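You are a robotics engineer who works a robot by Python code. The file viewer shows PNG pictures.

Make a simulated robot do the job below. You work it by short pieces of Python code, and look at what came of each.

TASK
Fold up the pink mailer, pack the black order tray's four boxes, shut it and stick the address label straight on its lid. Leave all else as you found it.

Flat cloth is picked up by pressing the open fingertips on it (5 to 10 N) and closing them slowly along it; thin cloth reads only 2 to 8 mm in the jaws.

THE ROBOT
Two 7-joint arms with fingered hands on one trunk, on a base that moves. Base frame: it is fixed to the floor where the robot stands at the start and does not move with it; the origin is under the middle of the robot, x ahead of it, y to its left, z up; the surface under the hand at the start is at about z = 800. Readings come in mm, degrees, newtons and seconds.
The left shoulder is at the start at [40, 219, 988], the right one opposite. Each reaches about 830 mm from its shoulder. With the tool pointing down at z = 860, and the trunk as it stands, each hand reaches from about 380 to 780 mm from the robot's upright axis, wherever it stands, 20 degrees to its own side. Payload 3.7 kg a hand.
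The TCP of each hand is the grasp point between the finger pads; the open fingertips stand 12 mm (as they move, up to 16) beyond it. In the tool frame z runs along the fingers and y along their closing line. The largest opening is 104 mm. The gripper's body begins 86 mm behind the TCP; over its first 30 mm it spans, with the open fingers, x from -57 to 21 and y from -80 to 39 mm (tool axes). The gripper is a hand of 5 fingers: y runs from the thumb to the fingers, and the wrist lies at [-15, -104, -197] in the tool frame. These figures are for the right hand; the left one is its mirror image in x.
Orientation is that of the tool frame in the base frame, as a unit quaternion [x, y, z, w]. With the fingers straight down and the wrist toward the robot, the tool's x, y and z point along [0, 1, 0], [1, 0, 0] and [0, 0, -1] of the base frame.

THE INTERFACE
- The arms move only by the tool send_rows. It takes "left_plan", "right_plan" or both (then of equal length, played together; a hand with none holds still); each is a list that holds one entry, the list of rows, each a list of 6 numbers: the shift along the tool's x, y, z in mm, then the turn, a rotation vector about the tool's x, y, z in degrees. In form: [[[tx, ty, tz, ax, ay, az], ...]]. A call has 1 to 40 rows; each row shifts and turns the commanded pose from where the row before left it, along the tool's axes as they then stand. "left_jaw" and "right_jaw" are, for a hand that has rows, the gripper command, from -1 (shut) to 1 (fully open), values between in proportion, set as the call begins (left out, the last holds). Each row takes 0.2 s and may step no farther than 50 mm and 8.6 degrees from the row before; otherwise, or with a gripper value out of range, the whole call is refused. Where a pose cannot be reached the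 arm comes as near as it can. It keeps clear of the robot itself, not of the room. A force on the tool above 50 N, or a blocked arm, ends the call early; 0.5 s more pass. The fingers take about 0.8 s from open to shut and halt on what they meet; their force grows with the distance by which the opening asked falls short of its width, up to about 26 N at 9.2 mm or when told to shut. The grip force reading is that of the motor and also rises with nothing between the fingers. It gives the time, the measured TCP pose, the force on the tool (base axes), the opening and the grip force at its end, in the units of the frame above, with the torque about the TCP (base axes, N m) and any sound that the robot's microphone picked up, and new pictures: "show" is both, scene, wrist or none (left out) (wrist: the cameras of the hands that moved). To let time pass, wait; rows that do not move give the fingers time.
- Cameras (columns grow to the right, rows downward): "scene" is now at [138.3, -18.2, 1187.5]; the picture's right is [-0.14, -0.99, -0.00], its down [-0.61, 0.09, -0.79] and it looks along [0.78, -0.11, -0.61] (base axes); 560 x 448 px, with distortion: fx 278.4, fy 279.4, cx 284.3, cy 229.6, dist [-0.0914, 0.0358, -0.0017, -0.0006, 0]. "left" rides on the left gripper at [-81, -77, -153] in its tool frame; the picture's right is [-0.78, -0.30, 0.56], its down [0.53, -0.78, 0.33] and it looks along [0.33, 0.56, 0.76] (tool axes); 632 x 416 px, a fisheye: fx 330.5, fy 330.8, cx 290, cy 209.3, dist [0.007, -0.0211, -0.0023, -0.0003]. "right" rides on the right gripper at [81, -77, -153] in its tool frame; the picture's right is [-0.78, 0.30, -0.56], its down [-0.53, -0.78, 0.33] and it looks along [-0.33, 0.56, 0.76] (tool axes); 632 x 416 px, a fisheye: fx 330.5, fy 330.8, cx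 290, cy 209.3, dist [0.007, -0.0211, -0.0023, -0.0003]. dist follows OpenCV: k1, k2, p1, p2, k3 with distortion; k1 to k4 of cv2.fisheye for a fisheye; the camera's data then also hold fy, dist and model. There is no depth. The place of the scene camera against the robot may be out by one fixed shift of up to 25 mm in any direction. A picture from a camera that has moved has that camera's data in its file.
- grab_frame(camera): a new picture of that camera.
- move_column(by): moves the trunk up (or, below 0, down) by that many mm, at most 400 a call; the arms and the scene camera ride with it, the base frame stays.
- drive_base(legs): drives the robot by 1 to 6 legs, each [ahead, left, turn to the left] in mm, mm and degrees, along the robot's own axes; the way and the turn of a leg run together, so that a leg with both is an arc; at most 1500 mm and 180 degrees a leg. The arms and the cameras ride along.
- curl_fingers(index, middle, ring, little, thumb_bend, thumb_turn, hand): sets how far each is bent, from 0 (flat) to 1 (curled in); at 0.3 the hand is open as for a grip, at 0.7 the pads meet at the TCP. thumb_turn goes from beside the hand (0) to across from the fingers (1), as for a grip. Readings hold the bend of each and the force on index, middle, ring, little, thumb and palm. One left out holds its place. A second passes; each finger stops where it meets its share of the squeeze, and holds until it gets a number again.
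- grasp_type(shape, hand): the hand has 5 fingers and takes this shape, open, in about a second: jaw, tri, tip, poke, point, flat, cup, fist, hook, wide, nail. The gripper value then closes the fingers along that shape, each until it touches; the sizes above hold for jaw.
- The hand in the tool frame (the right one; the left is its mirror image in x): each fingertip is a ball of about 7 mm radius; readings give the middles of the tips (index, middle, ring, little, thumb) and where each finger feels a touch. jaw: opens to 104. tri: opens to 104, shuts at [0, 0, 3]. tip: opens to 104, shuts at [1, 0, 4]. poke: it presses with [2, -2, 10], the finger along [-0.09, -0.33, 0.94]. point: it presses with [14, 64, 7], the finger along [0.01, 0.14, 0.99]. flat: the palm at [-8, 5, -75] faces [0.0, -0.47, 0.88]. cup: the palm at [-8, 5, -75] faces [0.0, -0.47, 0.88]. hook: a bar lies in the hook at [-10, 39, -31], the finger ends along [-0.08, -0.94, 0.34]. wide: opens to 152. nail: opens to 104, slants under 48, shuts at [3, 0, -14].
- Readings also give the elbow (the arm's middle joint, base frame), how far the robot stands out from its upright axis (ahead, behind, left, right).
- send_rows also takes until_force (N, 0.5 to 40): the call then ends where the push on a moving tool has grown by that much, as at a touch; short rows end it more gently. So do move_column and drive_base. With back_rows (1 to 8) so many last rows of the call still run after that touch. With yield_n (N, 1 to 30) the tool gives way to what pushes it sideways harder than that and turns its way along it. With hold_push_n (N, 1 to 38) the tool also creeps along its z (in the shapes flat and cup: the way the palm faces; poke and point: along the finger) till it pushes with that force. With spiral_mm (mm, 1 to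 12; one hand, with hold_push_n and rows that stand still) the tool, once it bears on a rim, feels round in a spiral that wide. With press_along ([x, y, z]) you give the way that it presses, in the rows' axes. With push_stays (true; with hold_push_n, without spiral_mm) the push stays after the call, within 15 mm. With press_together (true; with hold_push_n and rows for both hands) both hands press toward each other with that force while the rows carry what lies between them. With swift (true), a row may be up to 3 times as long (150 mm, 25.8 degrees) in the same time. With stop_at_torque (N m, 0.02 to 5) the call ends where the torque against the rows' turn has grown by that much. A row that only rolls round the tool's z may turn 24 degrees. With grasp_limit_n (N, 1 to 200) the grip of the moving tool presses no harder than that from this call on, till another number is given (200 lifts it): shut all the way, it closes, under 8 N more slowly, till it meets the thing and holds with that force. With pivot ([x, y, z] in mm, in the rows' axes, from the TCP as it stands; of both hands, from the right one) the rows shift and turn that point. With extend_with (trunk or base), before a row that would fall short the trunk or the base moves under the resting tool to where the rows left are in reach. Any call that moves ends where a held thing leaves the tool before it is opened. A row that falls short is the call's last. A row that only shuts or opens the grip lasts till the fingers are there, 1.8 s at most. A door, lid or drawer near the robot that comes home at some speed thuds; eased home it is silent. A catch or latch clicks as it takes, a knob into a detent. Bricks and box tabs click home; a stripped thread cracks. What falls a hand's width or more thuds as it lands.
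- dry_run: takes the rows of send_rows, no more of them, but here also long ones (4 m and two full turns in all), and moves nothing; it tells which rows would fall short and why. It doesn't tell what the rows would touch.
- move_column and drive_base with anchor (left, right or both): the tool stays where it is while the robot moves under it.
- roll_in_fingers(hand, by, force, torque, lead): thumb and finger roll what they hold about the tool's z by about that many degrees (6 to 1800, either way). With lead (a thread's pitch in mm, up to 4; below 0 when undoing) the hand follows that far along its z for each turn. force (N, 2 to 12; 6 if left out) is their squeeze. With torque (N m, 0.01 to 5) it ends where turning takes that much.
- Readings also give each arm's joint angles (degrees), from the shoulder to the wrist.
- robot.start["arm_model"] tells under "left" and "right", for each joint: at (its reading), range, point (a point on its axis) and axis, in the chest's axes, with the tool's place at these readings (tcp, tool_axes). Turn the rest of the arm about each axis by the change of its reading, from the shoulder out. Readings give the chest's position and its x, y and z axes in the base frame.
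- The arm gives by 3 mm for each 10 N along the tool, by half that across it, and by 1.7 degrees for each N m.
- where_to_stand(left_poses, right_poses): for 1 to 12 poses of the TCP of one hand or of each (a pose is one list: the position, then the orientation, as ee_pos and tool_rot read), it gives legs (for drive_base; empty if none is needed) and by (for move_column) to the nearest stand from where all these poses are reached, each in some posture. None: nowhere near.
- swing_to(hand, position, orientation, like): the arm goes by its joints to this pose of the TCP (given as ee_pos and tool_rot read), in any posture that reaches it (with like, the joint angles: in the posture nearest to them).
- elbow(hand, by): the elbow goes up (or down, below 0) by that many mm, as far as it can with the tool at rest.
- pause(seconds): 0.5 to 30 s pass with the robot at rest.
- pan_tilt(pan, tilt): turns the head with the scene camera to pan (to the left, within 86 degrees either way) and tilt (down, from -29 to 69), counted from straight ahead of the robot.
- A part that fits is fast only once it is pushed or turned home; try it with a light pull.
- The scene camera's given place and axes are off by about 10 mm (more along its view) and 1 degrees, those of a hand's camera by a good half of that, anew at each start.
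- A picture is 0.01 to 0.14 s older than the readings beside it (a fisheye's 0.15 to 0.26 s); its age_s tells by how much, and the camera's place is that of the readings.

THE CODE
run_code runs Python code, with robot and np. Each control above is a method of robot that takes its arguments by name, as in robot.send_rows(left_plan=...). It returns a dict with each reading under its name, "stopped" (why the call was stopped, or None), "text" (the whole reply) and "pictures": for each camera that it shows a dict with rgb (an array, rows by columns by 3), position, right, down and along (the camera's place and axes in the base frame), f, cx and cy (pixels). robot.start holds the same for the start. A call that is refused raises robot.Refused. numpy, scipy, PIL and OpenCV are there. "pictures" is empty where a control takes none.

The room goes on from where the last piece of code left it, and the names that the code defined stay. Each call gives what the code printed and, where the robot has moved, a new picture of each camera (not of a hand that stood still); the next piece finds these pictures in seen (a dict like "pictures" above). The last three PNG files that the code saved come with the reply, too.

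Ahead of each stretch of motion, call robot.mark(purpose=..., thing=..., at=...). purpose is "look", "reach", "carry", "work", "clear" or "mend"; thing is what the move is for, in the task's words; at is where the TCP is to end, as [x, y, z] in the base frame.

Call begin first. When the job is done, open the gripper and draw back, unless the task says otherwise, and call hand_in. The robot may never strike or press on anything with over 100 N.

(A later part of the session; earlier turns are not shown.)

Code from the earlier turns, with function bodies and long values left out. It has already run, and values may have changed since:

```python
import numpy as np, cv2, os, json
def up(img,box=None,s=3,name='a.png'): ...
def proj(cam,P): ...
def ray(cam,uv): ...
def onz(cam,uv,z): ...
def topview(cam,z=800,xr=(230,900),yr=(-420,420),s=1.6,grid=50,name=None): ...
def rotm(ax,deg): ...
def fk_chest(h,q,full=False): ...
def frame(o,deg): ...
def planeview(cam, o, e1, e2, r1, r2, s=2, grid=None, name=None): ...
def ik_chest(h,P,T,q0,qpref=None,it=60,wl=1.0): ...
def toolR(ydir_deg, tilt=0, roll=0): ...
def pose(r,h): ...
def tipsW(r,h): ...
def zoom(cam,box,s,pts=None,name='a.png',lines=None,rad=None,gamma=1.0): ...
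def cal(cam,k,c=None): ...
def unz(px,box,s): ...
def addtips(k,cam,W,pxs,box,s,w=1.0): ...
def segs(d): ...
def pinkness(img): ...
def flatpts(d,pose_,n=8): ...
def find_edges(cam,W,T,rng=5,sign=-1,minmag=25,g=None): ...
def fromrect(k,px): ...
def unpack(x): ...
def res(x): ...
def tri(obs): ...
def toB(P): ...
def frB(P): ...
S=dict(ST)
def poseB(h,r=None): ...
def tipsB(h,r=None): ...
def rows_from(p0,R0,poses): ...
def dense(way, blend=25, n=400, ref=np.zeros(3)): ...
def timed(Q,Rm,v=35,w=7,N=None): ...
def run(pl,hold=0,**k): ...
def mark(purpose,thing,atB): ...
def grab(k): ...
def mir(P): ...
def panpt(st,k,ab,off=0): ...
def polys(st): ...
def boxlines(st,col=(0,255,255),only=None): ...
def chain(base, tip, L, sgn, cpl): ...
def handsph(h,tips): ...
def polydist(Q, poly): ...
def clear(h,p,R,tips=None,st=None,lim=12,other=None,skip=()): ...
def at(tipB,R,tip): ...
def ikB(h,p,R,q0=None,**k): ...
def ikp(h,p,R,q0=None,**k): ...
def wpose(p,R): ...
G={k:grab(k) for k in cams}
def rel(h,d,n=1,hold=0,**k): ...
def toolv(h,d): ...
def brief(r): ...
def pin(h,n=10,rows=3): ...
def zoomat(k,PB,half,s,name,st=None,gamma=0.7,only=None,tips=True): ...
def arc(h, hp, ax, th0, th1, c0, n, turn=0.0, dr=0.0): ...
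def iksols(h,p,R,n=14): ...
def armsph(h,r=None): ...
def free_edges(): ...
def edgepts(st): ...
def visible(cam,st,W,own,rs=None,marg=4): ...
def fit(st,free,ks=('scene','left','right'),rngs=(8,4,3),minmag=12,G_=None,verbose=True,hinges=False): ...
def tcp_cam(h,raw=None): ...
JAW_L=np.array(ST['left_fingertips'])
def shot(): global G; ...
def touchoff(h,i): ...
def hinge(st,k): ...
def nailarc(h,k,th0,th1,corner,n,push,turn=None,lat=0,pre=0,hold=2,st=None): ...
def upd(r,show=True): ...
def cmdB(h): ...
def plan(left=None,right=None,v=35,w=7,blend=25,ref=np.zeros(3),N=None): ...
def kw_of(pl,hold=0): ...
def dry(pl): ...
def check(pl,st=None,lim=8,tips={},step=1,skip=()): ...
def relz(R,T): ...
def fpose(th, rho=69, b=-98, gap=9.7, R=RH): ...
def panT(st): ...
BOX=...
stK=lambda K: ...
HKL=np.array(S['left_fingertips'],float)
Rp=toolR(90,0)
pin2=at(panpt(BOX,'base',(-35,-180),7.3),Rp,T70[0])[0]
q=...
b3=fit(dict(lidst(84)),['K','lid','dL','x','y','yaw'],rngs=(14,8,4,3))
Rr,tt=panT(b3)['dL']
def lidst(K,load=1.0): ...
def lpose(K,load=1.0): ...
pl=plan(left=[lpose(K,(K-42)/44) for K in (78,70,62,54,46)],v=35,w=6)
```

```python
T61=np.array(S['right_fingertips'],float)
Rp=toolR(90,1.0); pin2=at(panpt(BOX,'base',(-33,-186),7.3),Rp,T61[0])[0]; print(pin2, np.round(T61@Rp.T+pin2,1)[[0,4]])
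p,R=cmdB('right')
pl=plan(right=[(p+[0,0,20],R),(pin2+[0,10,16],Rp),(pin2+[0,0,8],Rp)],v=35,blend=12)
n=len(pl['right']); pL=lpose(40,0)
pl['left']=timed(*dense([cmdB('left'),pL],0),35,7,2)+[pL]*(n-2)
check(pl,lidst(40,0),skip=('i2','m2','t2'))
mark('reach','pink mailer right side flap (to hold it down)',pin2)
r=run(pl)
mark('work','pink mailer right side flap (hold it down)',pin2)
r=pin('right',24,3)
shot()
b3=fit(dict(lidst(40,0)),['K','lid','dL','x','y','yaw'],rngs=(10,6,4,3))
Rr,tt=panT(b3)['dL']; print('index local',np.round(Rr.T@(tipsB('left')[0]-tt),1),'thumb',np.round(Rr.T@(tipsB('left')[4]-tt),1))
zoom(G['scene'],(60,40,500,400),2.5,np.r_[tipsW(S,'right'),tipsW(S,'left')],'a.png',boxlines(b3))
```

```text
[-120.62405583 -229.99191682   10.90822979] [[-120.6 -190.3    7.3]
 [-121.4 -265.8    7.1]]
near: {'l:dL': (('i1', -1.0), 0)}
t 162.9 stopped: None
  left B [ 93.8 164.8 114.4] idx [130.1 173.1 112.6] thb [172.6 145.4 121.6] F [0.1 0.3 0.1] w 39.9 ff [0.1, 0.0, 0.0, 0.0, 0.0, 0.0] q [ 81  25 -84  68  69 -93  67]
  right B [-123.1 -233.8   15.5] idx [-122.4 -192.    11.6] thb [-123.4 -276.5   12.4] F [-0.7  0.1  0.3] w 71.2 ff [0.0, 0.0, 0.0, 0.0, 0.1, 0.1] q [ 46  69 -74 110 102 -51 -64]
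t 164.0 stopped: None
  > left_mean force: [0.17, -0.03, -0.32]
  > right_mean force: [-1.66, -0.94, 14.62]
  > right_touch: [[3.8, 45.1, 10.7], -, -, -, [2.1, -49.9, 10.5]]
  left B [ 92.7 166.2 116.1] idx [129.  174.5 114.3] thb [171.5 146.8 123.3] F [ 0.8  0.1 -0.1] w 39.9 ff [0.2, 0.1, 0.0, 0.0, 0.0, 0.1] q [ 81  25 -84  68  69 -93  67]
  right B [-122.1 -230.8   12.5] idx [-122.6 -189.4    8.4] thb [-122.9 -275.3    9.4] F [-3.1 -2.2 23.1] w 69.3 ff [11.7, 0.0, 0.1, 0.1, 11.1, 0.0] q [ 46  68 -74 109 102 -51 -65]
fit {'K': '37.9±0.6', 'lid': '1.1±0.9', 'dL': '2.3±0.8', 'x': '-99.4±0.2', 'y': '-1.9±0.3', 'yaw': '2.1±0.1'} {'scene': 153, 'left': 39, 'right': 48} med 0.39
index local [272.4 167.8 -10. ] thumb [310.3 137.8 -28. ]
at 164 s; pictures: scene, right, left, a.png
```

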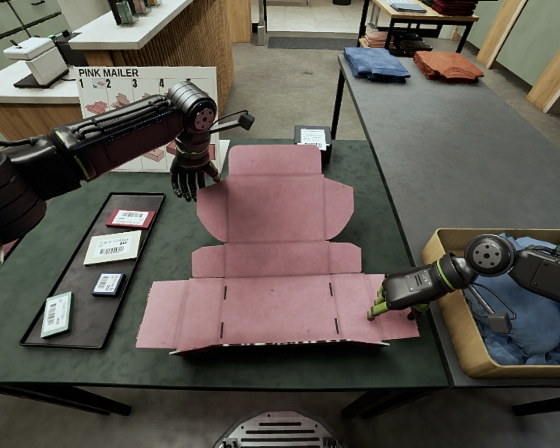

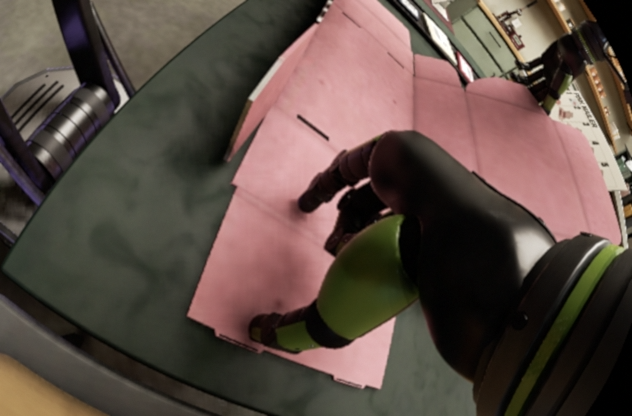

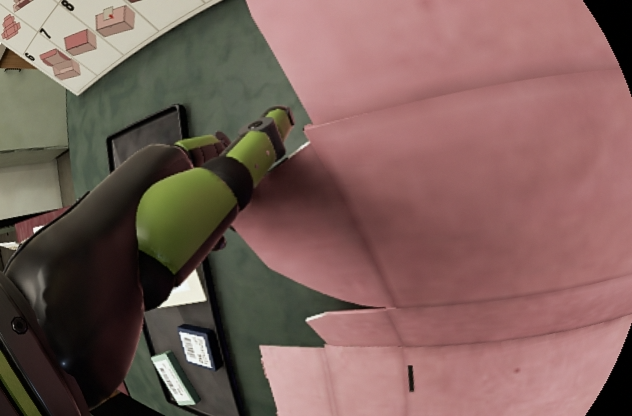

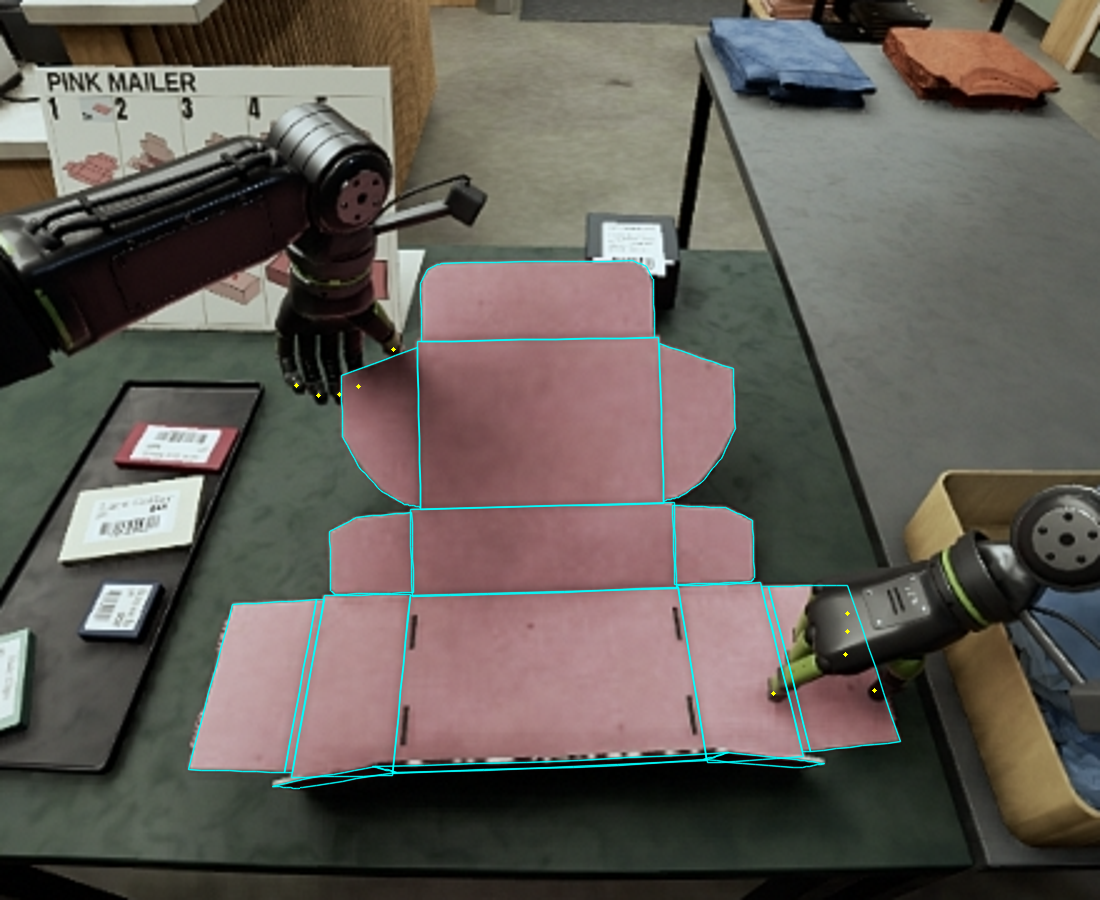

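```python
BOX.update({k:b3[k] for k in ('x','y','yaw')})
ld=lambda K:float(np.clip((K-36)/50,0.1,1.15))
q=S['left_joint angles']
for K in (45,60,80,100,120,130,142):
    p,R=lpose(K,ld(K)); q,e,ea,pts=ikB('left',p,R,q)
    print(K,np.round(p),np.round(q).astype(int),round(e,1),clear('left',p,R,st=lidst(K,ld(K)),lim=20,other=('right',*poseB('right'),None),skip=('i2',)), clear('right',*poseB('right'),st=lidst(K,ld(K)),lim=25,skip=('i2','t2','i1','t1')), 'tuck edge',np.round(panpt(lidst(K,ld(K)),'T',(384,0))))
pl=plan(left=[lpose(K,ld(K)) for K in (48,58,68,78,88,98,108,118,128)],v=35,w=6); print(len(pl['left'])); dry(pl)
pl2=plan(left=[lpose(K,ld(K)) for K in (48,58,68,78,88,98,108,118,128,135,142)],v=35,w=6); dry(pl2)
print(S['stands out'])
```

```text
45 [ 77. 164. 133.] [ 89  27 -97  73  79 -88  70] 0.0 {'lid': ('t1', 14.6), 'T': ('t1', 18.3), 'dL': ('m2', 1.5)} {} tuck edge [191.   9. 219.]
60 [ 33. 163. 170.] [  96   32 -100   86   86  -90   73] 0.0 {'lid': ('t1', 14.6), 'T': ('t1', 17.4), 'dL': ('m2', 1.3)} {} tuck edge [121.   6. 269.]
80 [-39. 164. 195.] [ 102   40 -102  103   91  -90   77] 0.0 {'lid': ('t1', 18.8), 'T': ('t0', 17.5), 'dL': ('m2', 2.0)} {} tuck edge [  9.   2. 302.]
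100 [-110.  164.  190.] [ 102   46 -101  119   92  -90   81] 0.0 {'dL': ('m2', 2.5)} {} tuck edge [-102.   -2.  292.]
120 [-170.  163.  165.] [  97   50 -101  129   91  -89   87] 0.0 {'dL': ('m2', 1.2)} {'dR': ('palm', 23.9)} tuck edge [-198.   -5.  246.]
130 [-195.  163.  145.] [  92   51 -100  132   88  -88   88] 0.0 {'dL': ('m2', 0.6)} {'dR': ('palm', 14.4)} tuck edge [-238.   -7.  212.]
142 [-220.  163.  116.] [ 84  52 -99 135  83 -87  90] 0.0 {'lid': ('t2', 17.0), 'dL': ('m2', -0.0)} {'eKR': ('l0', 24.9), 'dR': ('i0', 8.2)} tuck edge [-277.   -8.  162.]
11
dry: every row is in reach []
dry: every row is in reach []
[646.0, 319.0, 403.0, 577.0]
at 164 s; pictures: scene
```

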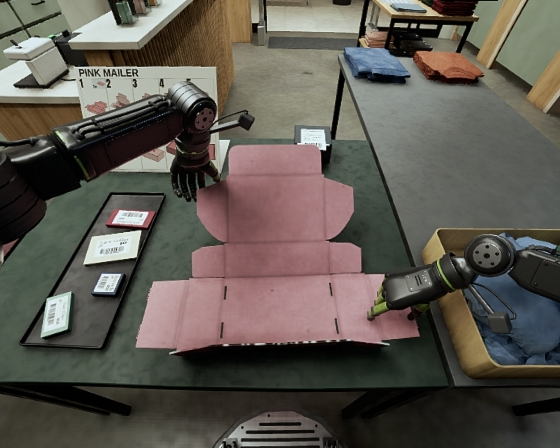

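```python
mark('work','pink mailer back wall (overbend its crease)',pl2['left'][-1][0])
r=run(pl,hold=2)
shot()
b3=fit(dict(lidst(128,1.1)),['K','lid','dL','x','y','yaw'],rngs=(10,6,4,3))
Rr,tt=panT(b3)['dL']; print('index local',np.round(Rr.T@(tipsB('left')[0]-tt),1),'mid',np.round(Rr.T@(tipsB('left')[1]-tt),1))
zoom(G['scene'],None,2,np.r_[tipsW(S,'right'),tipsW(S,'left')],'a.png',boxlines(b3))
zoom(G['right'],None,1.7,np.r_[tipsW(S,'right'),tipsW(S,'left')],'c.png',boxlines(b3),gamma=0.8)
```

```text
t 167.9 stopped: None
  > left_mean force: [0.31, -0.04, 0.6]
  > left_touch: [-, [6.2, 33.4, -3.3], -, -, -]
  > right_mean force: [-3.21, -3.56, 24.27]
  > right_touch: [[3.3, 47.1, 11.4], -, -, -, [4.6, -48.6, 10.8]]
  left B [-191.1  161.7  149.9] idx [-155.   158.8  140.9] thb [-120.6  121.   146.9] F [0.  0.9 0.5] w 39.9 ff [0.1, 0.8, 0.0, 0.0, 0.1, 0.0] q [ 79  51 -84 132  86 -98  88]
  right B [-121.5 -231.    12.4] idx [-122.  -188.     8.1] thb [-121.1 -273.6   10. ] F [-0.4 -2.6 23.3] w 69.3 ff [5.7, 0.0, 0.1, 0.1, 17.5, 0.1] q [ 46  68 -74 109 101 -51 -65]
fit {'K': '130.2±0.4', 'lid': '5.5±0.5', 'dL': '4.1±0.8', 'x': '-102.3±0.2', 'y': '-0.9±0.5', 'yaw': '3.9±0.1'} {'scene': 120, 'left': 31, 'right': 37} med 0.62
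index local [265.1 162.2 -13.7] mid [261.7 180.8 -10.2]
at 168 s; pictures: scene, left, a.png, c.png
```

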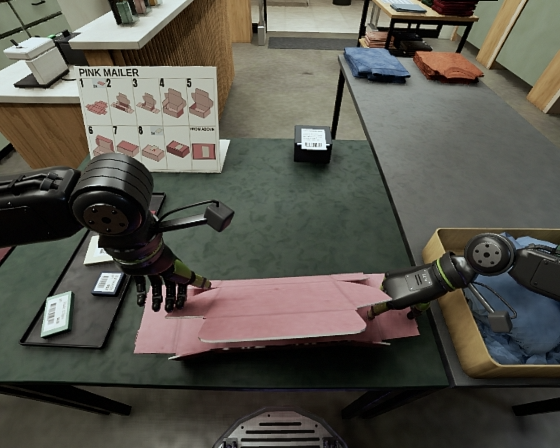

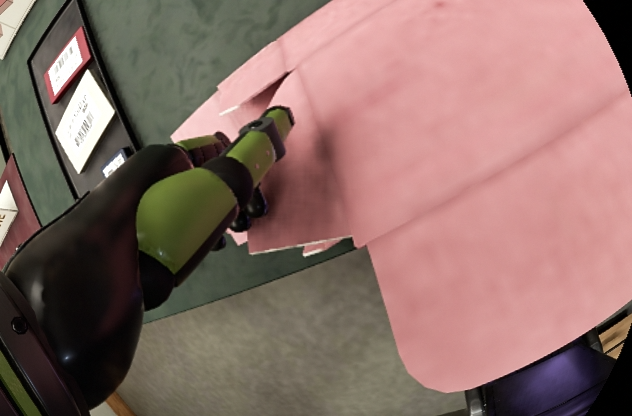

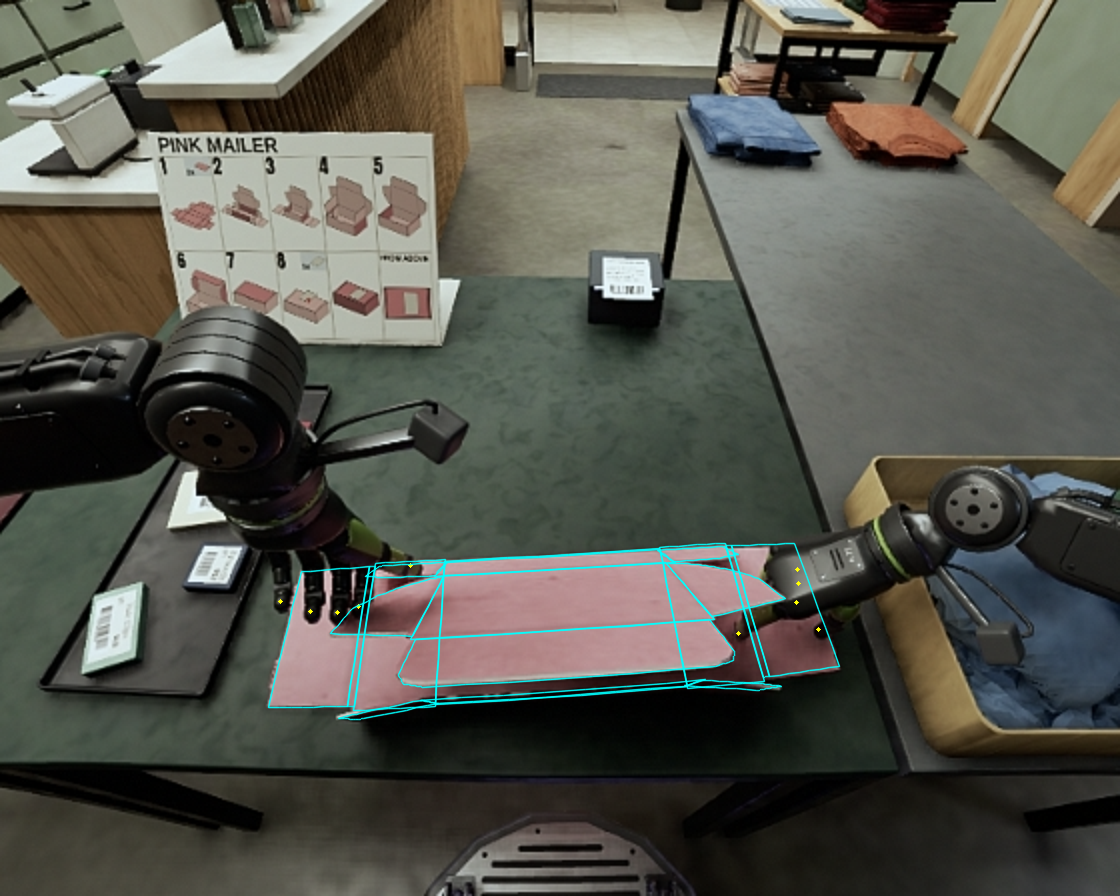

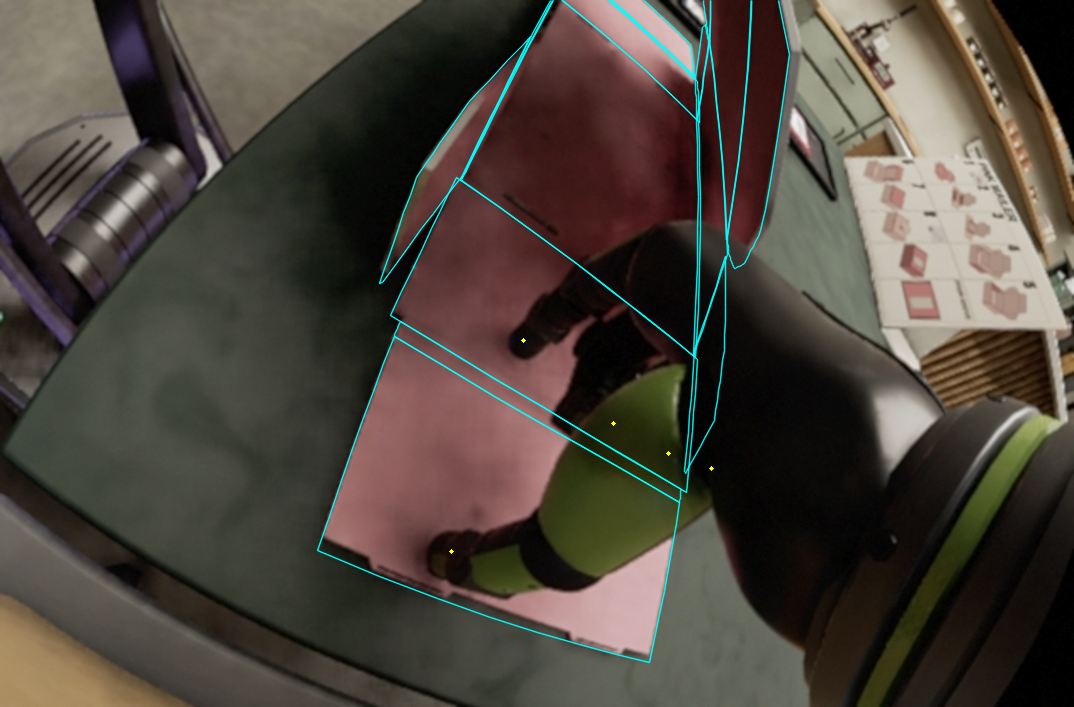

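```python
BOX.update({k:b3[k] for k in ('x','y','yaw')})
def lidst(K,load=1.0): return dict(BOX,K=K,lid=5.5*load,dL=4.5*load)
def lpose(K,load=1.0):
    la=np.interp(K,[70,130],[270,266]); lb=163
    c=panpt(lidst(K,load),'dL',(la,lb),np.interp(K,[70,130],[-11,-13.5]))
    hd=np.interp(K,[38,60,100,140],[30,25,14,10])+2; tl=np.interp(K,[38,100,140],[-26,-34,-42]); ro=np.interp(K,[38,60,140],[10,10,6])
    return at(c,toolR(hd,tl)@rotm([0,1,0],ro),HKL[0])
print(np.round(lpose(130.2)[0],1),np.round(poseB('left')[0],1))
pl=plan(left=[lpose(K) for K in (137,144)],v=15,w=4); print(len(pl['left']))
print(clear('right',*poseB('right'),st=lidst(144),lim=25,skip=('i2','t2','i1','t1')))
mark('work','pink mailer back wall (overbend its crease)',pl['left'][-1][0])
r=run(pl,hold=2)
shot()
b3=fit(dict(lidst(144)),['K','lid','dL','x','y','yaw'],rngs=(8,4,3))
zoom(G['scene'],(80,200,500,400),2.6,np.r_[tipsW(S,'right'),tipsW(S,'left')],'a.png',boxlines(b3))
zoom(G['right'],None,1.7,np.r_[tipsW(S,'right'),tipsW(S,'left')],'c.png',boxlines(b3),gamma=0.7)
```

```text
[-192.4  161.4  151. ] [-191.1  161.7  149.9]
5
{'dR': ('i0', 6.5)}
t 169.5 stopped: None
  > left_mean force: [1.53, -0.28, 1.55]
  > left_touch: [-, [7.0, 40.5, -4.3], -, -, -]
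  > right_mean force: [-1.41, -2.02, 23.76]
  > right_touch: [[2.7, 46.7, 10.9], -, -, -, [4.4, -48.6, 11.0]]
  left B [-219.9  160.4  116.4] idx [-184.2  157.7  105.7] thb [-149.1  120.4  110.6] F [2.1 0.  2. ] w 39.9 ff [0.1, 1.9, 0.1, 0.0, 0.0, 0.1] q [ 76  52 -89 135  82 -94  91]
  right B [-122.4 -231.4   12.3] idx [-122.8 -188.6    9.9] thb [-121.9 -274.    10. ] F [-0.9 -1.7 22.1] w 68.8 ff [8.6, 0.0, 0.0, 0.0, 14.6, 0.0] q [ 46  68 -74 109 101 -51 -65]
fit {'K': '136.5±0.3', 'lid': '12.5±0.5', 'dL': '11.9±1.3', 'x': '-102.5±0.2', 'y': '-0.3±0.5', 'yaw': '3.7±0.1'} {'scene': 118, 'left': 26, 'right': 27} med 0.62
at 170 s; pictures: scene, left, a.png, c.png
```

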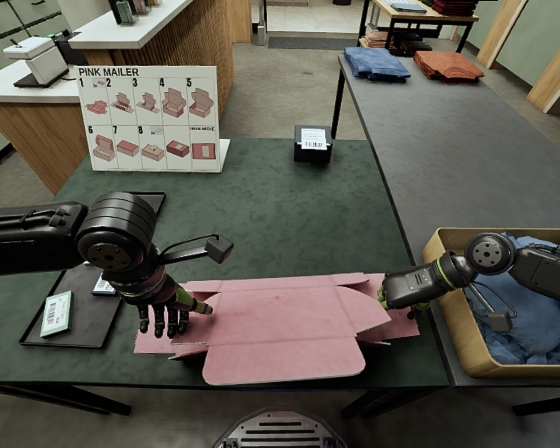

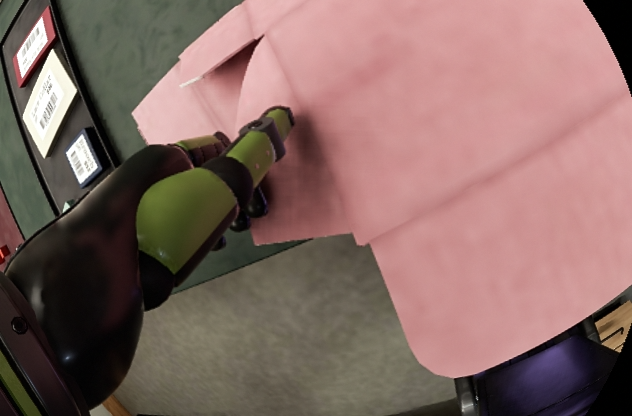

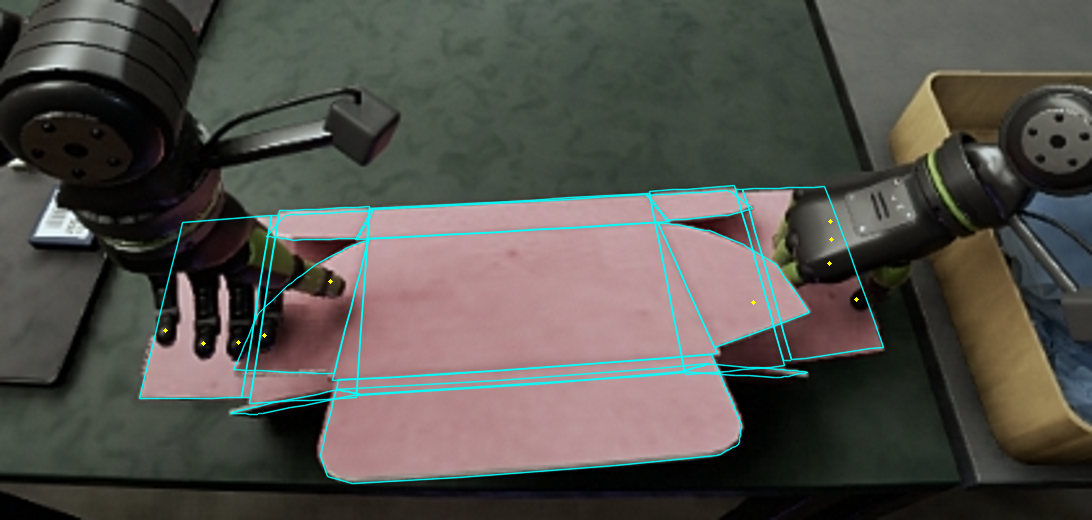

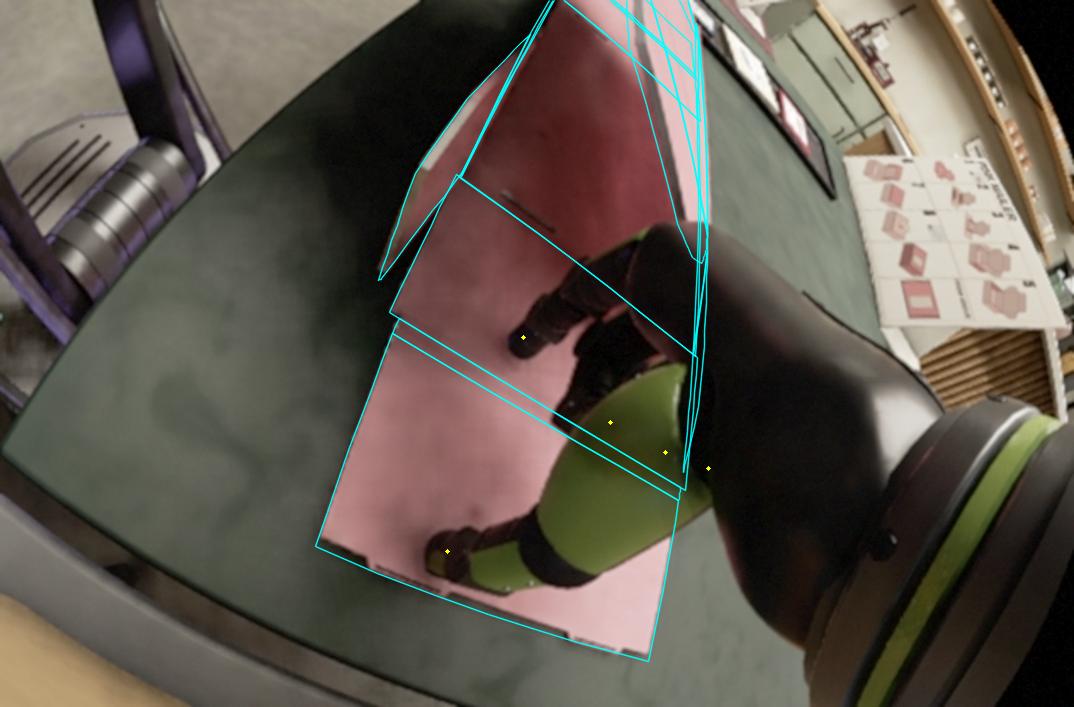

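```python
BOX.update({k:b3[k] for k in ('x','y','yaw')}); BOX.update(K=71,lid=1,dL=1)
PT_R=np.array([[14,63,0],[-8,-3,-59],[-25,-3,-65],[-37,-6,-71],[0,-5,-30.]]); PT_L=PT_R*[-1,1,1]
def earpt(st,k,rad,h,off=-9.7):
    sa=1 if k[1]=='K' else -1; sb=1 if k[2]=='L' else -1
    return panpt(st,k,(sa*(79.2+h),sb*(120+rad)),off)
import itertools
for e,K in ((0,71),(0,82),(30,82),(60,78),(90,72),(115,66),(135,62)):
    st=dict(BOX,K=K,eKL=e); c=earpt(st,'eKL',55,45); res=[]
    for hd,tl,ro in itertools.product((-120,-105,-90,-75,-60,-45),(0,10,20,30),(-20,-10,0,10,20)):
        p,R=at(c,toolR(hd,tl,ro),PT_L[0]); cl=clear('left',p,R,tips=PT_L,st=st,lim=30,skip=('i2',))
        res.append((min([v[-1] for v in cl.values()]+[30]),hd,tl,ro,cl))
    res.sort(key=lambda x:-x[0]); print(e,K,np.round(c),[(x[0],x[1:4]) for x in res[:6]]); 
    print('    fixed',[(x[1:4],x[0],min(x[4],key=lambda k:x[4][k][-1])) for x in res if x[1:4] in ((-90,20,0),(-75,20,0),(-60,20,0),(-90,20,10),(-90,20,-10),(-90,30,0))])
```

```text
0 71 [-12. 181.  39.] [(5.0, (-120, 30, -20)), (4.6, (-120, 20, -20)), (4.2, (-120, 30, -10)), (3.8, (-105, 30, -20)), (3.4, (-120, 10, -20)), (3.2, (-105, 20, -20))]
    fixed [((-90, 20, -10), -1.3, 'eKL'), ((-90, 30, 0), -3.2, 'eKL'), ((-90, 20, 0), -4.3, 'eKL'), ((-90, 20, 10), -7.1, 'eKL'), ((-75, 20, 0), -7.7, 'eKL'), ((-60, 20, 0), -8.1, 'eKL')]
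0 82 [-20. 181.  43.] [(8.0, (-120, 30, -20)), (7.2, (-120, 20, -20)), (6.5, (-120, 30, -10)), (6.1, (-120, 10, -20)), (6.0, (-105, 30, -20)), (5.7, (-105, 20, -20))]
    fixed [((-90, 20, -10), 1.5, 'eKL'), ((-90, 30, 0), -0.4, 'eKL'), ((-90, 20, 0), -0.9, 'eKL'), ((-90, 20, 10), -3.9, 'eKL'), ((-75, 20, 0), -4.5, 'eKL'), ((-60, 20, 0), -7.9, 'eKL')]
30 82 [-48. 176.  47.] [(10.3, (-120, 30, -20)), (9.7, (-105, 30, -20)), (9.4, (-120, 30, -10)), (8.6, (-120, 30, 0)), (8.5, (-120, 20, -20)), (8.4, (-105, 30, -10))]
    fixed [((-90, 20, -10), 5.7, 'eKL'), ((-90, 30, 0), 5.2, 'eKL'), ((-90, 20, 0), 3.8, 'eKL'), ((-90, 20, 10), 2.0, 'eKL'), ((-75, 20, 0), 1.8, 'eKL'), ((-60, 20, 0), -0.5, 'eKL')]
60 78 [-66. 158.  52.] [(10.5, (-90, 30, -20)), (10.2, (-105, 30, -20)), (9.9, (-75, 30, -20)), (9.8, (-105, 30, -10)), (9.7, (-120, 30, 20)), (9.6, (-90, 30, -10))]
    fixed [((-90, 30, 0), 8.8, 'eKL'), ((-90, 20, -10), 7.7, 'eKL'), ((-90, 20, 0), 6.8, 'eKL'), ((-90, 20, 10), 5.8, 'eKL'), ((-75, 20, 0), 5.7, 'eKL'), ((-60, 20, 0), 4.1, 'eKL')]
90 72 [-70. 131.  59.] [(11.5, (-60, 30, -20)), (11.3, (-75, 30, -20)), (11.0, (-75, 30, -10)), (10.9, (-45, 30, -20)), (10.8, (-90, 30, 20)), (10.7, (-90, 30, 10))]
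    fixed [((-90, 30, 0), 10.6, 'eKL'), ((-90, 20, 10), 8.7, 'eKL'), ((-90, 20, 0), 8.6, 'eKL'), ((-75, 20, 0), 8.6, 'eKL'), ((-90, 20, -10), 8.4, 'eKL'), ((-60, 20, 0), 8.1, 'eKL')]
115 66 [-61. 108.  62.] [(13.1, (-45, 30, -20)), (12.7, (-75, 30, 20)), (12.6, (-45, 30, -10)), (12.4, (-90, 30, 20)), (12.4, (-60, 30, -20)), (12.4, (-60, 30, -10))]
    fixed [((-60, 20, 0), 10.7, 'eKL'), ((-90, 20, 10), 10.3, 'eKL'), ((-75, 20, 0), 10.3, 'eKL'), ((-90, 30, 0), 6.1, 'dL'), ((-90, 20, 0), 4.0, 'dL'), ((-90, 20, -10), -8.3, 'dL')]
135 62 [-48.  91.  60.] [(13.9, (-60, 30, 20)), (13.6, (-45, 30, 0)), (13.6, (-45, 30, 10)), (13.5, (-75, 30, 20)), (13.5, (-60, 30, 10)), (13.5, (-45, 30, -10))]
    fixed [((-60, 20, 0), 11.8, 'eKL'), ((-75, 20, 0), 10.7, 'eKL'), ((-90, 20, 10), 6.9, 'dL'), ((-90, 20, 0), -2.2, 'dL'), ((-90, 30, 0), -5.4, 'dL'), ((-90, 20, -10), -12.6, 'dL')]
at 170 s; pictures: none, as the robot has not moved
```

```python
way=[lpose(K,max(0,(K-70)/60)) for K in (132,120,108,96,84,74)]
pe=lpose(64,0)[0]+[8,45,5]
way+=[(pe,toolR(-5,-15,0))]
pl=plan(left=way,v=38,w=7)
def stf(i):
    return dict(BOX,K=71,lid=1,dL=1)
print(len(pl['left'])); print([ (i,clear('left',*pl['left'][i],st=stf(i),lim=10)) for i in range(len(pl['left'])-4,len(pl['left']))])
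print(clear('left',*pl['left'][-1],tips=PT_L,st=stf(0),lim=25), clear('left',*pl['left'][-1],tips=JAW_L,st=stf(0),lim=25))
ok=dry(pl)
```

```text
12
[(8, {}), (9, {}), (10, {}), (11, {})]
{'dL': ('t2', 18.0)} {}
dry: every row is in reach []
at 170 s; pictures: scene
```

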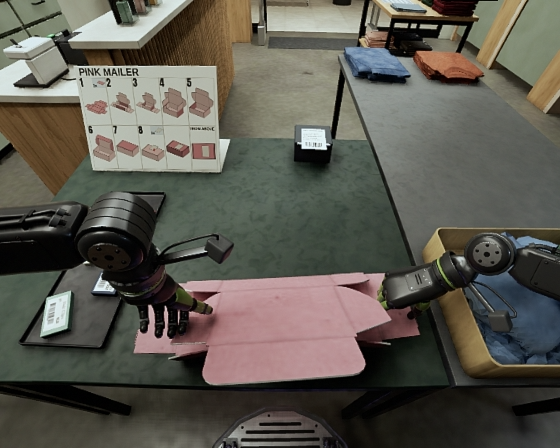

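```python
mark('clear','pink mailer lid',pl['left'][-1][0])
r=run(pl)
mark('reach','pink mailer back left ear',(-5,185,42))
r=upd(robot.grasp_type(shape='point',hand='left'))
PT_L=np.array(S['left_fingertips'],float); print(np.round(PT_L,1))
shot()
b3=fit(dict(BOX,K=72,lid=2,dL=1),['K','lid','dL','x','y','yaw','F','eKL'],rngs=(10,6,4,3))
zoom(G['scene'],None,2,np.r_[tipsW(S,'right'),tipsW(S,'left')],'a.png',boxlines(b3))
zoom(G['left'],None,1.7,np.r_[tipsW(S,'right'),tipsW(S,'left')],'b.png',boxlines(b3),gamma=0.8)
zoom(G['right'],None,1.7,np.r_[tipsW(S,'right'),tipsW(S,'left')],'c.png',boxlines(b3),gamma=0.7)
```

```text
t 172.4 stopped: None
  > right_touch: [[2.4, 46.8, 11.1], -, -, -, [3.8, -48.6, 11.1]]
  left B [ 27.3 213.2 177.9] idx [ 62.2 201.9 185.1] thb [ 81.1 158.8 206.1] F [-0.3 -0.7  1.7] w 39.9 ff [0.0, 0.0, 0.1, 0.0, 0.1, 0.1] q [ 83  52 -82 105  70 -78  48]
  right B [-122.6 -231.2   12.6] idx [-122.4 -189.5    8.4] thb [-122.2 -273.8   10.2] F [-1.  -2.5 19.7] w 71.4 ff [8.8, 0.0, 0.0, 0.1, 12.2, 0.0] q [ 46  68 -74 109 102 -51 -66]
t 174.0 stopped: None
  > right_touch: [[2.7, 45.6, 10.9], -, -, -, [3.7, -48.4, 11.3]]
  left B [ 27.7 212.9 175.9] idx [ 87.5 193.5 160.8] thb [ 64.6 192.1 193.5] F [-0.9  0.7  0.3] w 0.3 ff [0.1, 0.0, 0.0, 0.0, 0.0, 0.0] q [ 83  52 -82 105  70 -78  48]
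  right B [-122.3 -231.    12.5] idx [-122.2 -189.3    8.2] thb [-123.  -274.5    9.7] F [-0.2 -2.3 24.3] w 69.5 ff [10.0, 0.0, 0.0, 0.0, 13.8, 0.1] q [ 46  68 -74 109 101 -51 -65]
[[-14.1  63.1  -1.1]
 [  9.5  -8.9 -52.4]
 [ 25.2  -9.5 -60.9]
 [ 36.7  -9.6 -62. ]
 [-17.5  32.7 -26.9]]
fit {'K': '64.2±0.5', 'lid': '-0.5±0.7', 'dL': '8.6±1.7', 'x': '-102.5±0.3', 'y': '-1.2±0.4', 'yaw': '3.8±0.1', 'F': '75.5±0.4', 'eKL': '-0.6±0.9'} {'scene': 152, 'left': 51, 'right': 67} med 0.76
at 174 s; pictures: scene, left, a.png, b.png, c.png
```

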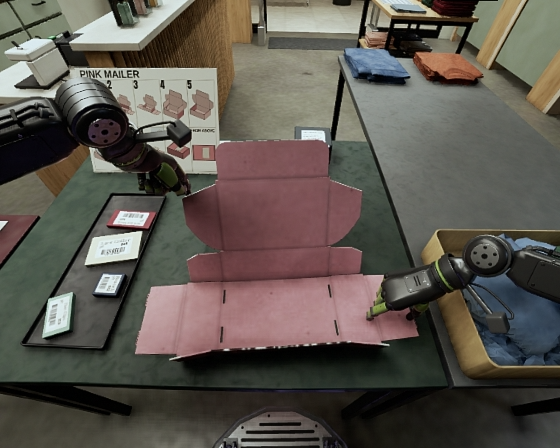

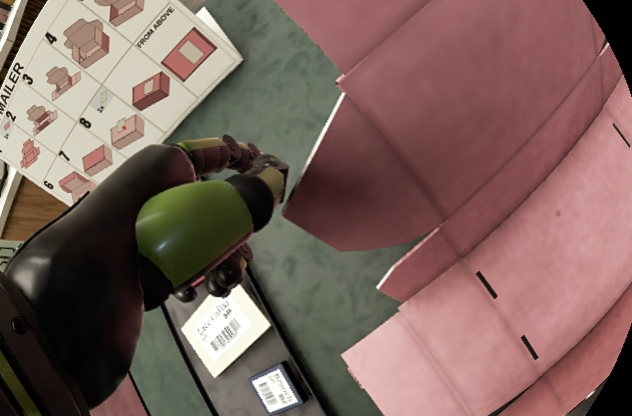

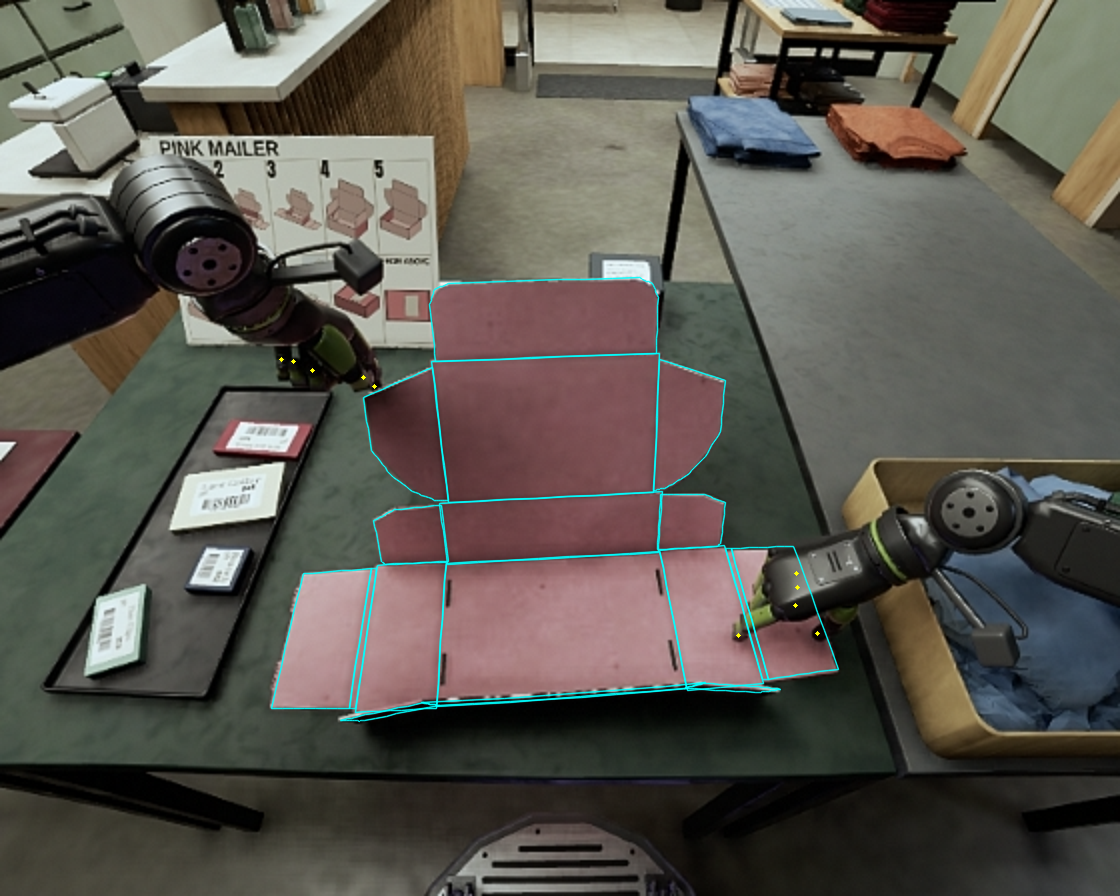

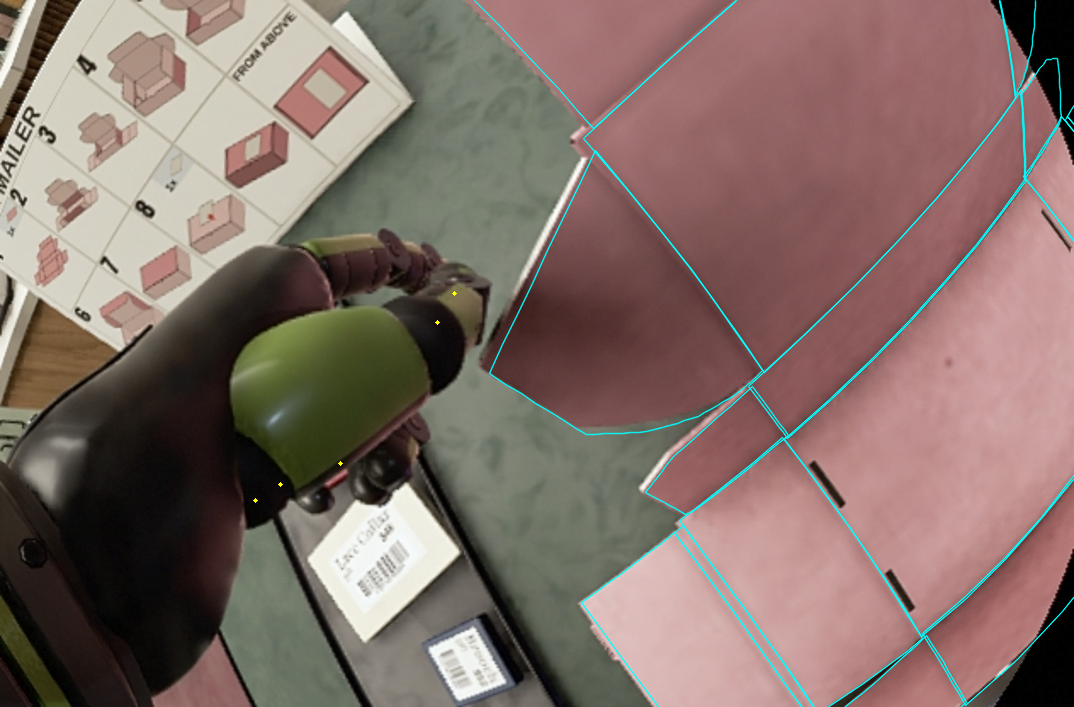

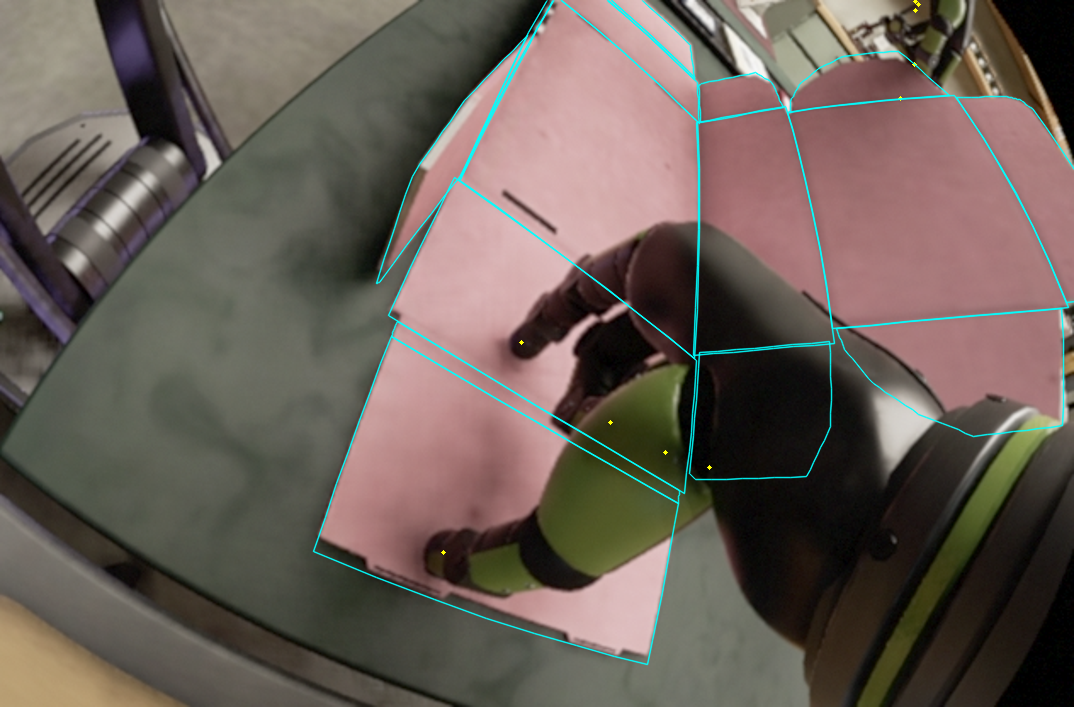

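```python
BOX.update({k:b3[k] for k in ('x','y','yaw','K','F')}); BOX.update(lid=0,dL=2)
def earway(h,k,tips,base,sched,rad=55,hh=38):
    w=k[1]; out=[]; sts=[]
    for e,dw,hd,tl,ro,off in sched:
        st=dict(base,**{w:base[w]+dw,k:e}); c=earpt(st,k,rad,hh,off)
        out.append(at(c,toolR(hd+base['yaw'],tl,ro),tips[0])); sts.append(st)
    return out,sts
schK=[(0,0,-105,28,-16,-20),(0,1,-104,28,-15,-11),(12,6,-102,28,-13,-10),(35,9,-98,27,-10,-9.7),(60,6,-92,26,-5,-9.7),(85,2,-85,25,0,-9.7),(110,-2,-78,25,3,-9.7),(128,-4,-74,25,5,-9.7),(142,-5,-72,25,5,-9.7)]
wK,sK=earway('left','eKL',PT_L,BOX,schK)
B2=dict(BOX,eKL=74)
schF=[(-6,0,-82,18,8,-22),(-6,1,-82,18,8,-11),(12,6,-84,18,7,-10),(35,9,-86,18,5,-9.7),(60,6,-90,18,2,-9.7),(85,2,-93,18,0,-9.7),(110,-2,-96,18,0,-9.7),(128,-4,-98,18,0,-9.7),(142,-5,-100,18,0,-9.7)]
wF,sF=earway('left','eFL',PT_L,B2,schF,hh=42)
q=S['left_joint angles']
for (p,R),st in list(zip(wK,sK))+list(zip(wF,sF)):
    q,e,ea,pts=ikB('left',p,R,q)
    print(np.round(p+R@PT_L[0]),np.round(q).astype(int),round(e,1),clear('left',p,R,tips=PT_L,st=st,lim=14,skip=('i2',)))
```

```text
[ -1. 181.  25.] [  55   25  -45   19  108 -106 -105] 21.0 {'eKL': ('i1', 10.8), 'table': ('m1', 11.1)}
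[-10. 180.  29.] [  62   18  -36    2   94 -108 -118] 18.1 {'eKL': ('i1', 1.7)}
[-25. 180.  36.] [ 170  -23  -47    2   82 -110 -172] 918.5 {'eKL': ('i1', 2.9)}
[-47. 173.  43.] [ 170  -23  -46    2   83 -113 -172] 895.5 {'eKL': ('i1', 5.2)}
[-61. 157.  50.] [ 170  -23  -40    2   89 -115 -172] 880.7 {'eKL': ('i1', 6.4)}
[-66. 135.  56.] [ 170  -23  -36    2   92 -115 -172] 870.8 {'eKL': ('i1', 8.1)}
[-61. 111.  58.] [ 170  -23  -32    2   95 -115 -172] 865.7 {'eKL': ('i1', 10.4)}
[-53.  95.  56.] [ 170  -23  -29    2   98 -115 -172] 868.7 {'eKL': ('i1', 11.6)}
[-45.  85.  53.] [ 170  -23  -27    2   99 -113 -172] 881.9 {'eKL': ('i1', 11.9)}
[-229.  163.   33.] [ 170  -23  -28    2   98 -105 -172] 927.8 {'eFL': ('i1', 7.8)}
[-218.  165.   36.] [ 170  -23  -30    2   95 -101 -172] 937.9 {'eFL': ('i1', -2.5)}
[-197.  169.   41.] [ 170  -23  -32    2   92  -99 -172] 939.7 {'eFL': ('i1', 0.9)}
[-173.  165.   43.] [ 170  -23  -34    2   89  -99 -172] 935.2 {'eFL': ('i1', 3.4)}
[-155.  151.   47.] [ 170  -23  -36    2   87  -99 -172] 922.0 {'eFL': ('i1', 4.7)}
[-147.  130.   52.] [ 170  -23  -37    2   85 -101 -172] 902.6 {'eFL': ('i1', 6.5)}
[-148.  106.   55.] [ 170  -23  -38    2   84 -103 -172] 881.5 {'eFL': ('i1', 8.2)}
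[-155.   89.   55.] [ 170  -23  -38    2   83 -105 -172] 867.0 {'eFL': ('i1', 9.0), 'eKL': ('l0', 12.7)}
[-162.   77.   52.] [ 170  -23  -38    2   83 -107 -172] 857.2 {'eFL': ('i1', 9.1)}
at 174 s; pictures: none, as the robot has not moved
```

```python
q0=np.array([60,30,-60,60,70,-70,-50.])
for e,dw in ((0,0),(35,9),(85,2),(142,-5)):
    st=dict(BOX,K=BOX['K']+dw,eKL=e); c=earpt(st,'eKL',58,38); res=[]
    for hd,tl,ro in itertools.product((-100,-85,-70,-55,-40),(10,20,30),(-35,-25,-15,0)):
        p,R=at(c,toolR(hd,tl,ro),PT_L[0]); cl=clear('left',p,R,tips=PT_L,st=st,lim=30,skip=('i2',))
        q,er,ea,pts=ikB('left',p,R,q0)
        if er<0.5: res.append((min([v[-1] for v in cl.values()]+[30]),hd,tl,ro,np.round(q[[3,5,6]]).astype(int).tolist(),min(cl,key=lambda k:cl[k][-1])))
    res.sort(key=lambda x:-x[0]); print(e,np.round(c)); 
    for x in res[:14]: print('    ',x)
```

```text
0 [-11. 183.  30.]
     (2.7, -85, 10, -35, [30, -101, -76], 'eKL')
     (2.5, -85, 20, -35, [29, -101, -79], 'eKL')
     (1.3, -100, 10, -25, [18, -105, -97], 'eKL')
     (1.1, -70, 10, -35, [56, -88, -58], 'eKL')
     (0.5, -85, 30, -35, [26, -102, -82], 'table')
     (0.2, -85, 10, -25, [49, -92, -75], 'eKL')
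     (0.2, -85, 20, -25, [45, -93, -80], 'eKL')
     (0.1, -85, 30, -25, [39, -96, -85], 'eKL')
     (0.1, -70, 20, -35, [57, -87, -61], 'eKL')
     (-0.5, -100, 20, -15, [30, -100, -100], 'eKL')
     (-1.0, -70, 30, -35, [57, -87, -65], 'eKL')
     (-1.6, -100, 10, -15, [43, -95, -92], 'eKL')
     (-2.7, -85, 30, -15, [48, -91, -89], 'eKL')
     (-2.9, -55, 10, -35, [74, -76, -44], 'eKL')
35 [-49. 175.  43.]
     (9.6, -100, 30, -35, [23, -110, -88], 'eKL')
     (9.0, -85, 30, -35, [53, -95, -71], 'eKL')
     (8.2, -100, 20, -35, [30, -107, -84], 'eKL')
     (8.2, -100, 30, -25, [36, -104, -91], 'eKL')
     (8.1, -85, 20, -35, [55, -94, -68], 'eKL')
     (7.6, -70, 30, -35, [72, -83, -60], 'eKL')
     (7.4, -70, 20, -35, [72, -83, -56], 'eKL')
     (7.3, -85, 30, -25, [60, -91, -76], 'eKL')
     (7.1, -85, 10, -35, [55, -94, -66], 'eKL')
     (6.9, -70, 10, -35, [72, -84, -52], 'eKL')
     (6.8, -100, 30, -15, [46, -99, -95], 'eKL')
     (6.6, -100, 20, -25, [45, -100, -86], 'eKL')
     (6.5, -100, 10, -35, [35, -105, -82], 'eKL')
     (6.3, -85, 20, -25, [64, -89, -72], 'eKL')
85 [-69. 135.  57.]
     (11.8, -55, 30, -35, [98, -65, -45], 'eKL')
     (11.4, -40, 30, -35, [110, -45, -38], 'eKL')
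     (11.3, -70, 30, -35, [84, -78, -53], 'eKL')
     (10.7, -55, 30, -25, [102, -59, -51], 'eKL')
     (10.6, -70, 30, -25, [89, -74, -59], 'eKL')
     (10.6, -40, 20, -35, [111, -42, -27], 'eKL')
     (10.4, -55, 20, -35, [98, -65, -38], 'eKL')
     (10.0, -85, 30, -35, [68, -89, -63], 'eKL')
     (10.0, -40, 30, -25, [113, -34, -41], 'eKL')
     (9.9, -70, 30, -15, [93, -70, -66], 'eKL')
     (9.7, -85, 30, -25, [74, -85, -69], 'eKL')
     (9.6, -55, 30, -15, [106, -52, -57], 'eKL')
     (9.6, -40, 10, -35, [110, -46, -19], 'eKL')
     (9.5, -85, 30, -15, [79, -81, -75], 'eKL')
142 [-46.  82.  54.]
     (13.5, -40, 30, 0, [121, -17, 14], 'eKL')
     (13.2, -40, 30, -15, [116, -10, 6], 'eKL')
     (12.9, -55, 30, 0, [111, -22, -53], 'eKL')
     (12.8, -40, 30, -25, [113, -8, -22], 'eKL')
     (12.3, -40, 30, -35, [109, -30, -30], 'eKL')
     (12.1, -40, 20, 0, [125, -32, 23], 'eKL')
     (11.9, -55, 30, -15, [106, -41, -50], 'eKL')
     (11.7, -70, 30, 0, [99, -56, -71], 'eKL')
     (11.7, -40, 20, -15, [120, -23, 14], 'eKL')
     (11.6, -55, 20, 0, [116, -26, -20], 'eKL')
     (11.3, -40, 20, -25, [115, -21, -1], 'eKL')
     (11.0, -55, 30, -25, [102, -50, -46], 'eKL')
     (10.7, -40, 20, -35, [110, -32, -16], 'eKL')
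     (10.6, -70, 20, 0, [105, -48, -55], 'eKL')
at 174 s; pictures: none, as the robot has not moved
```

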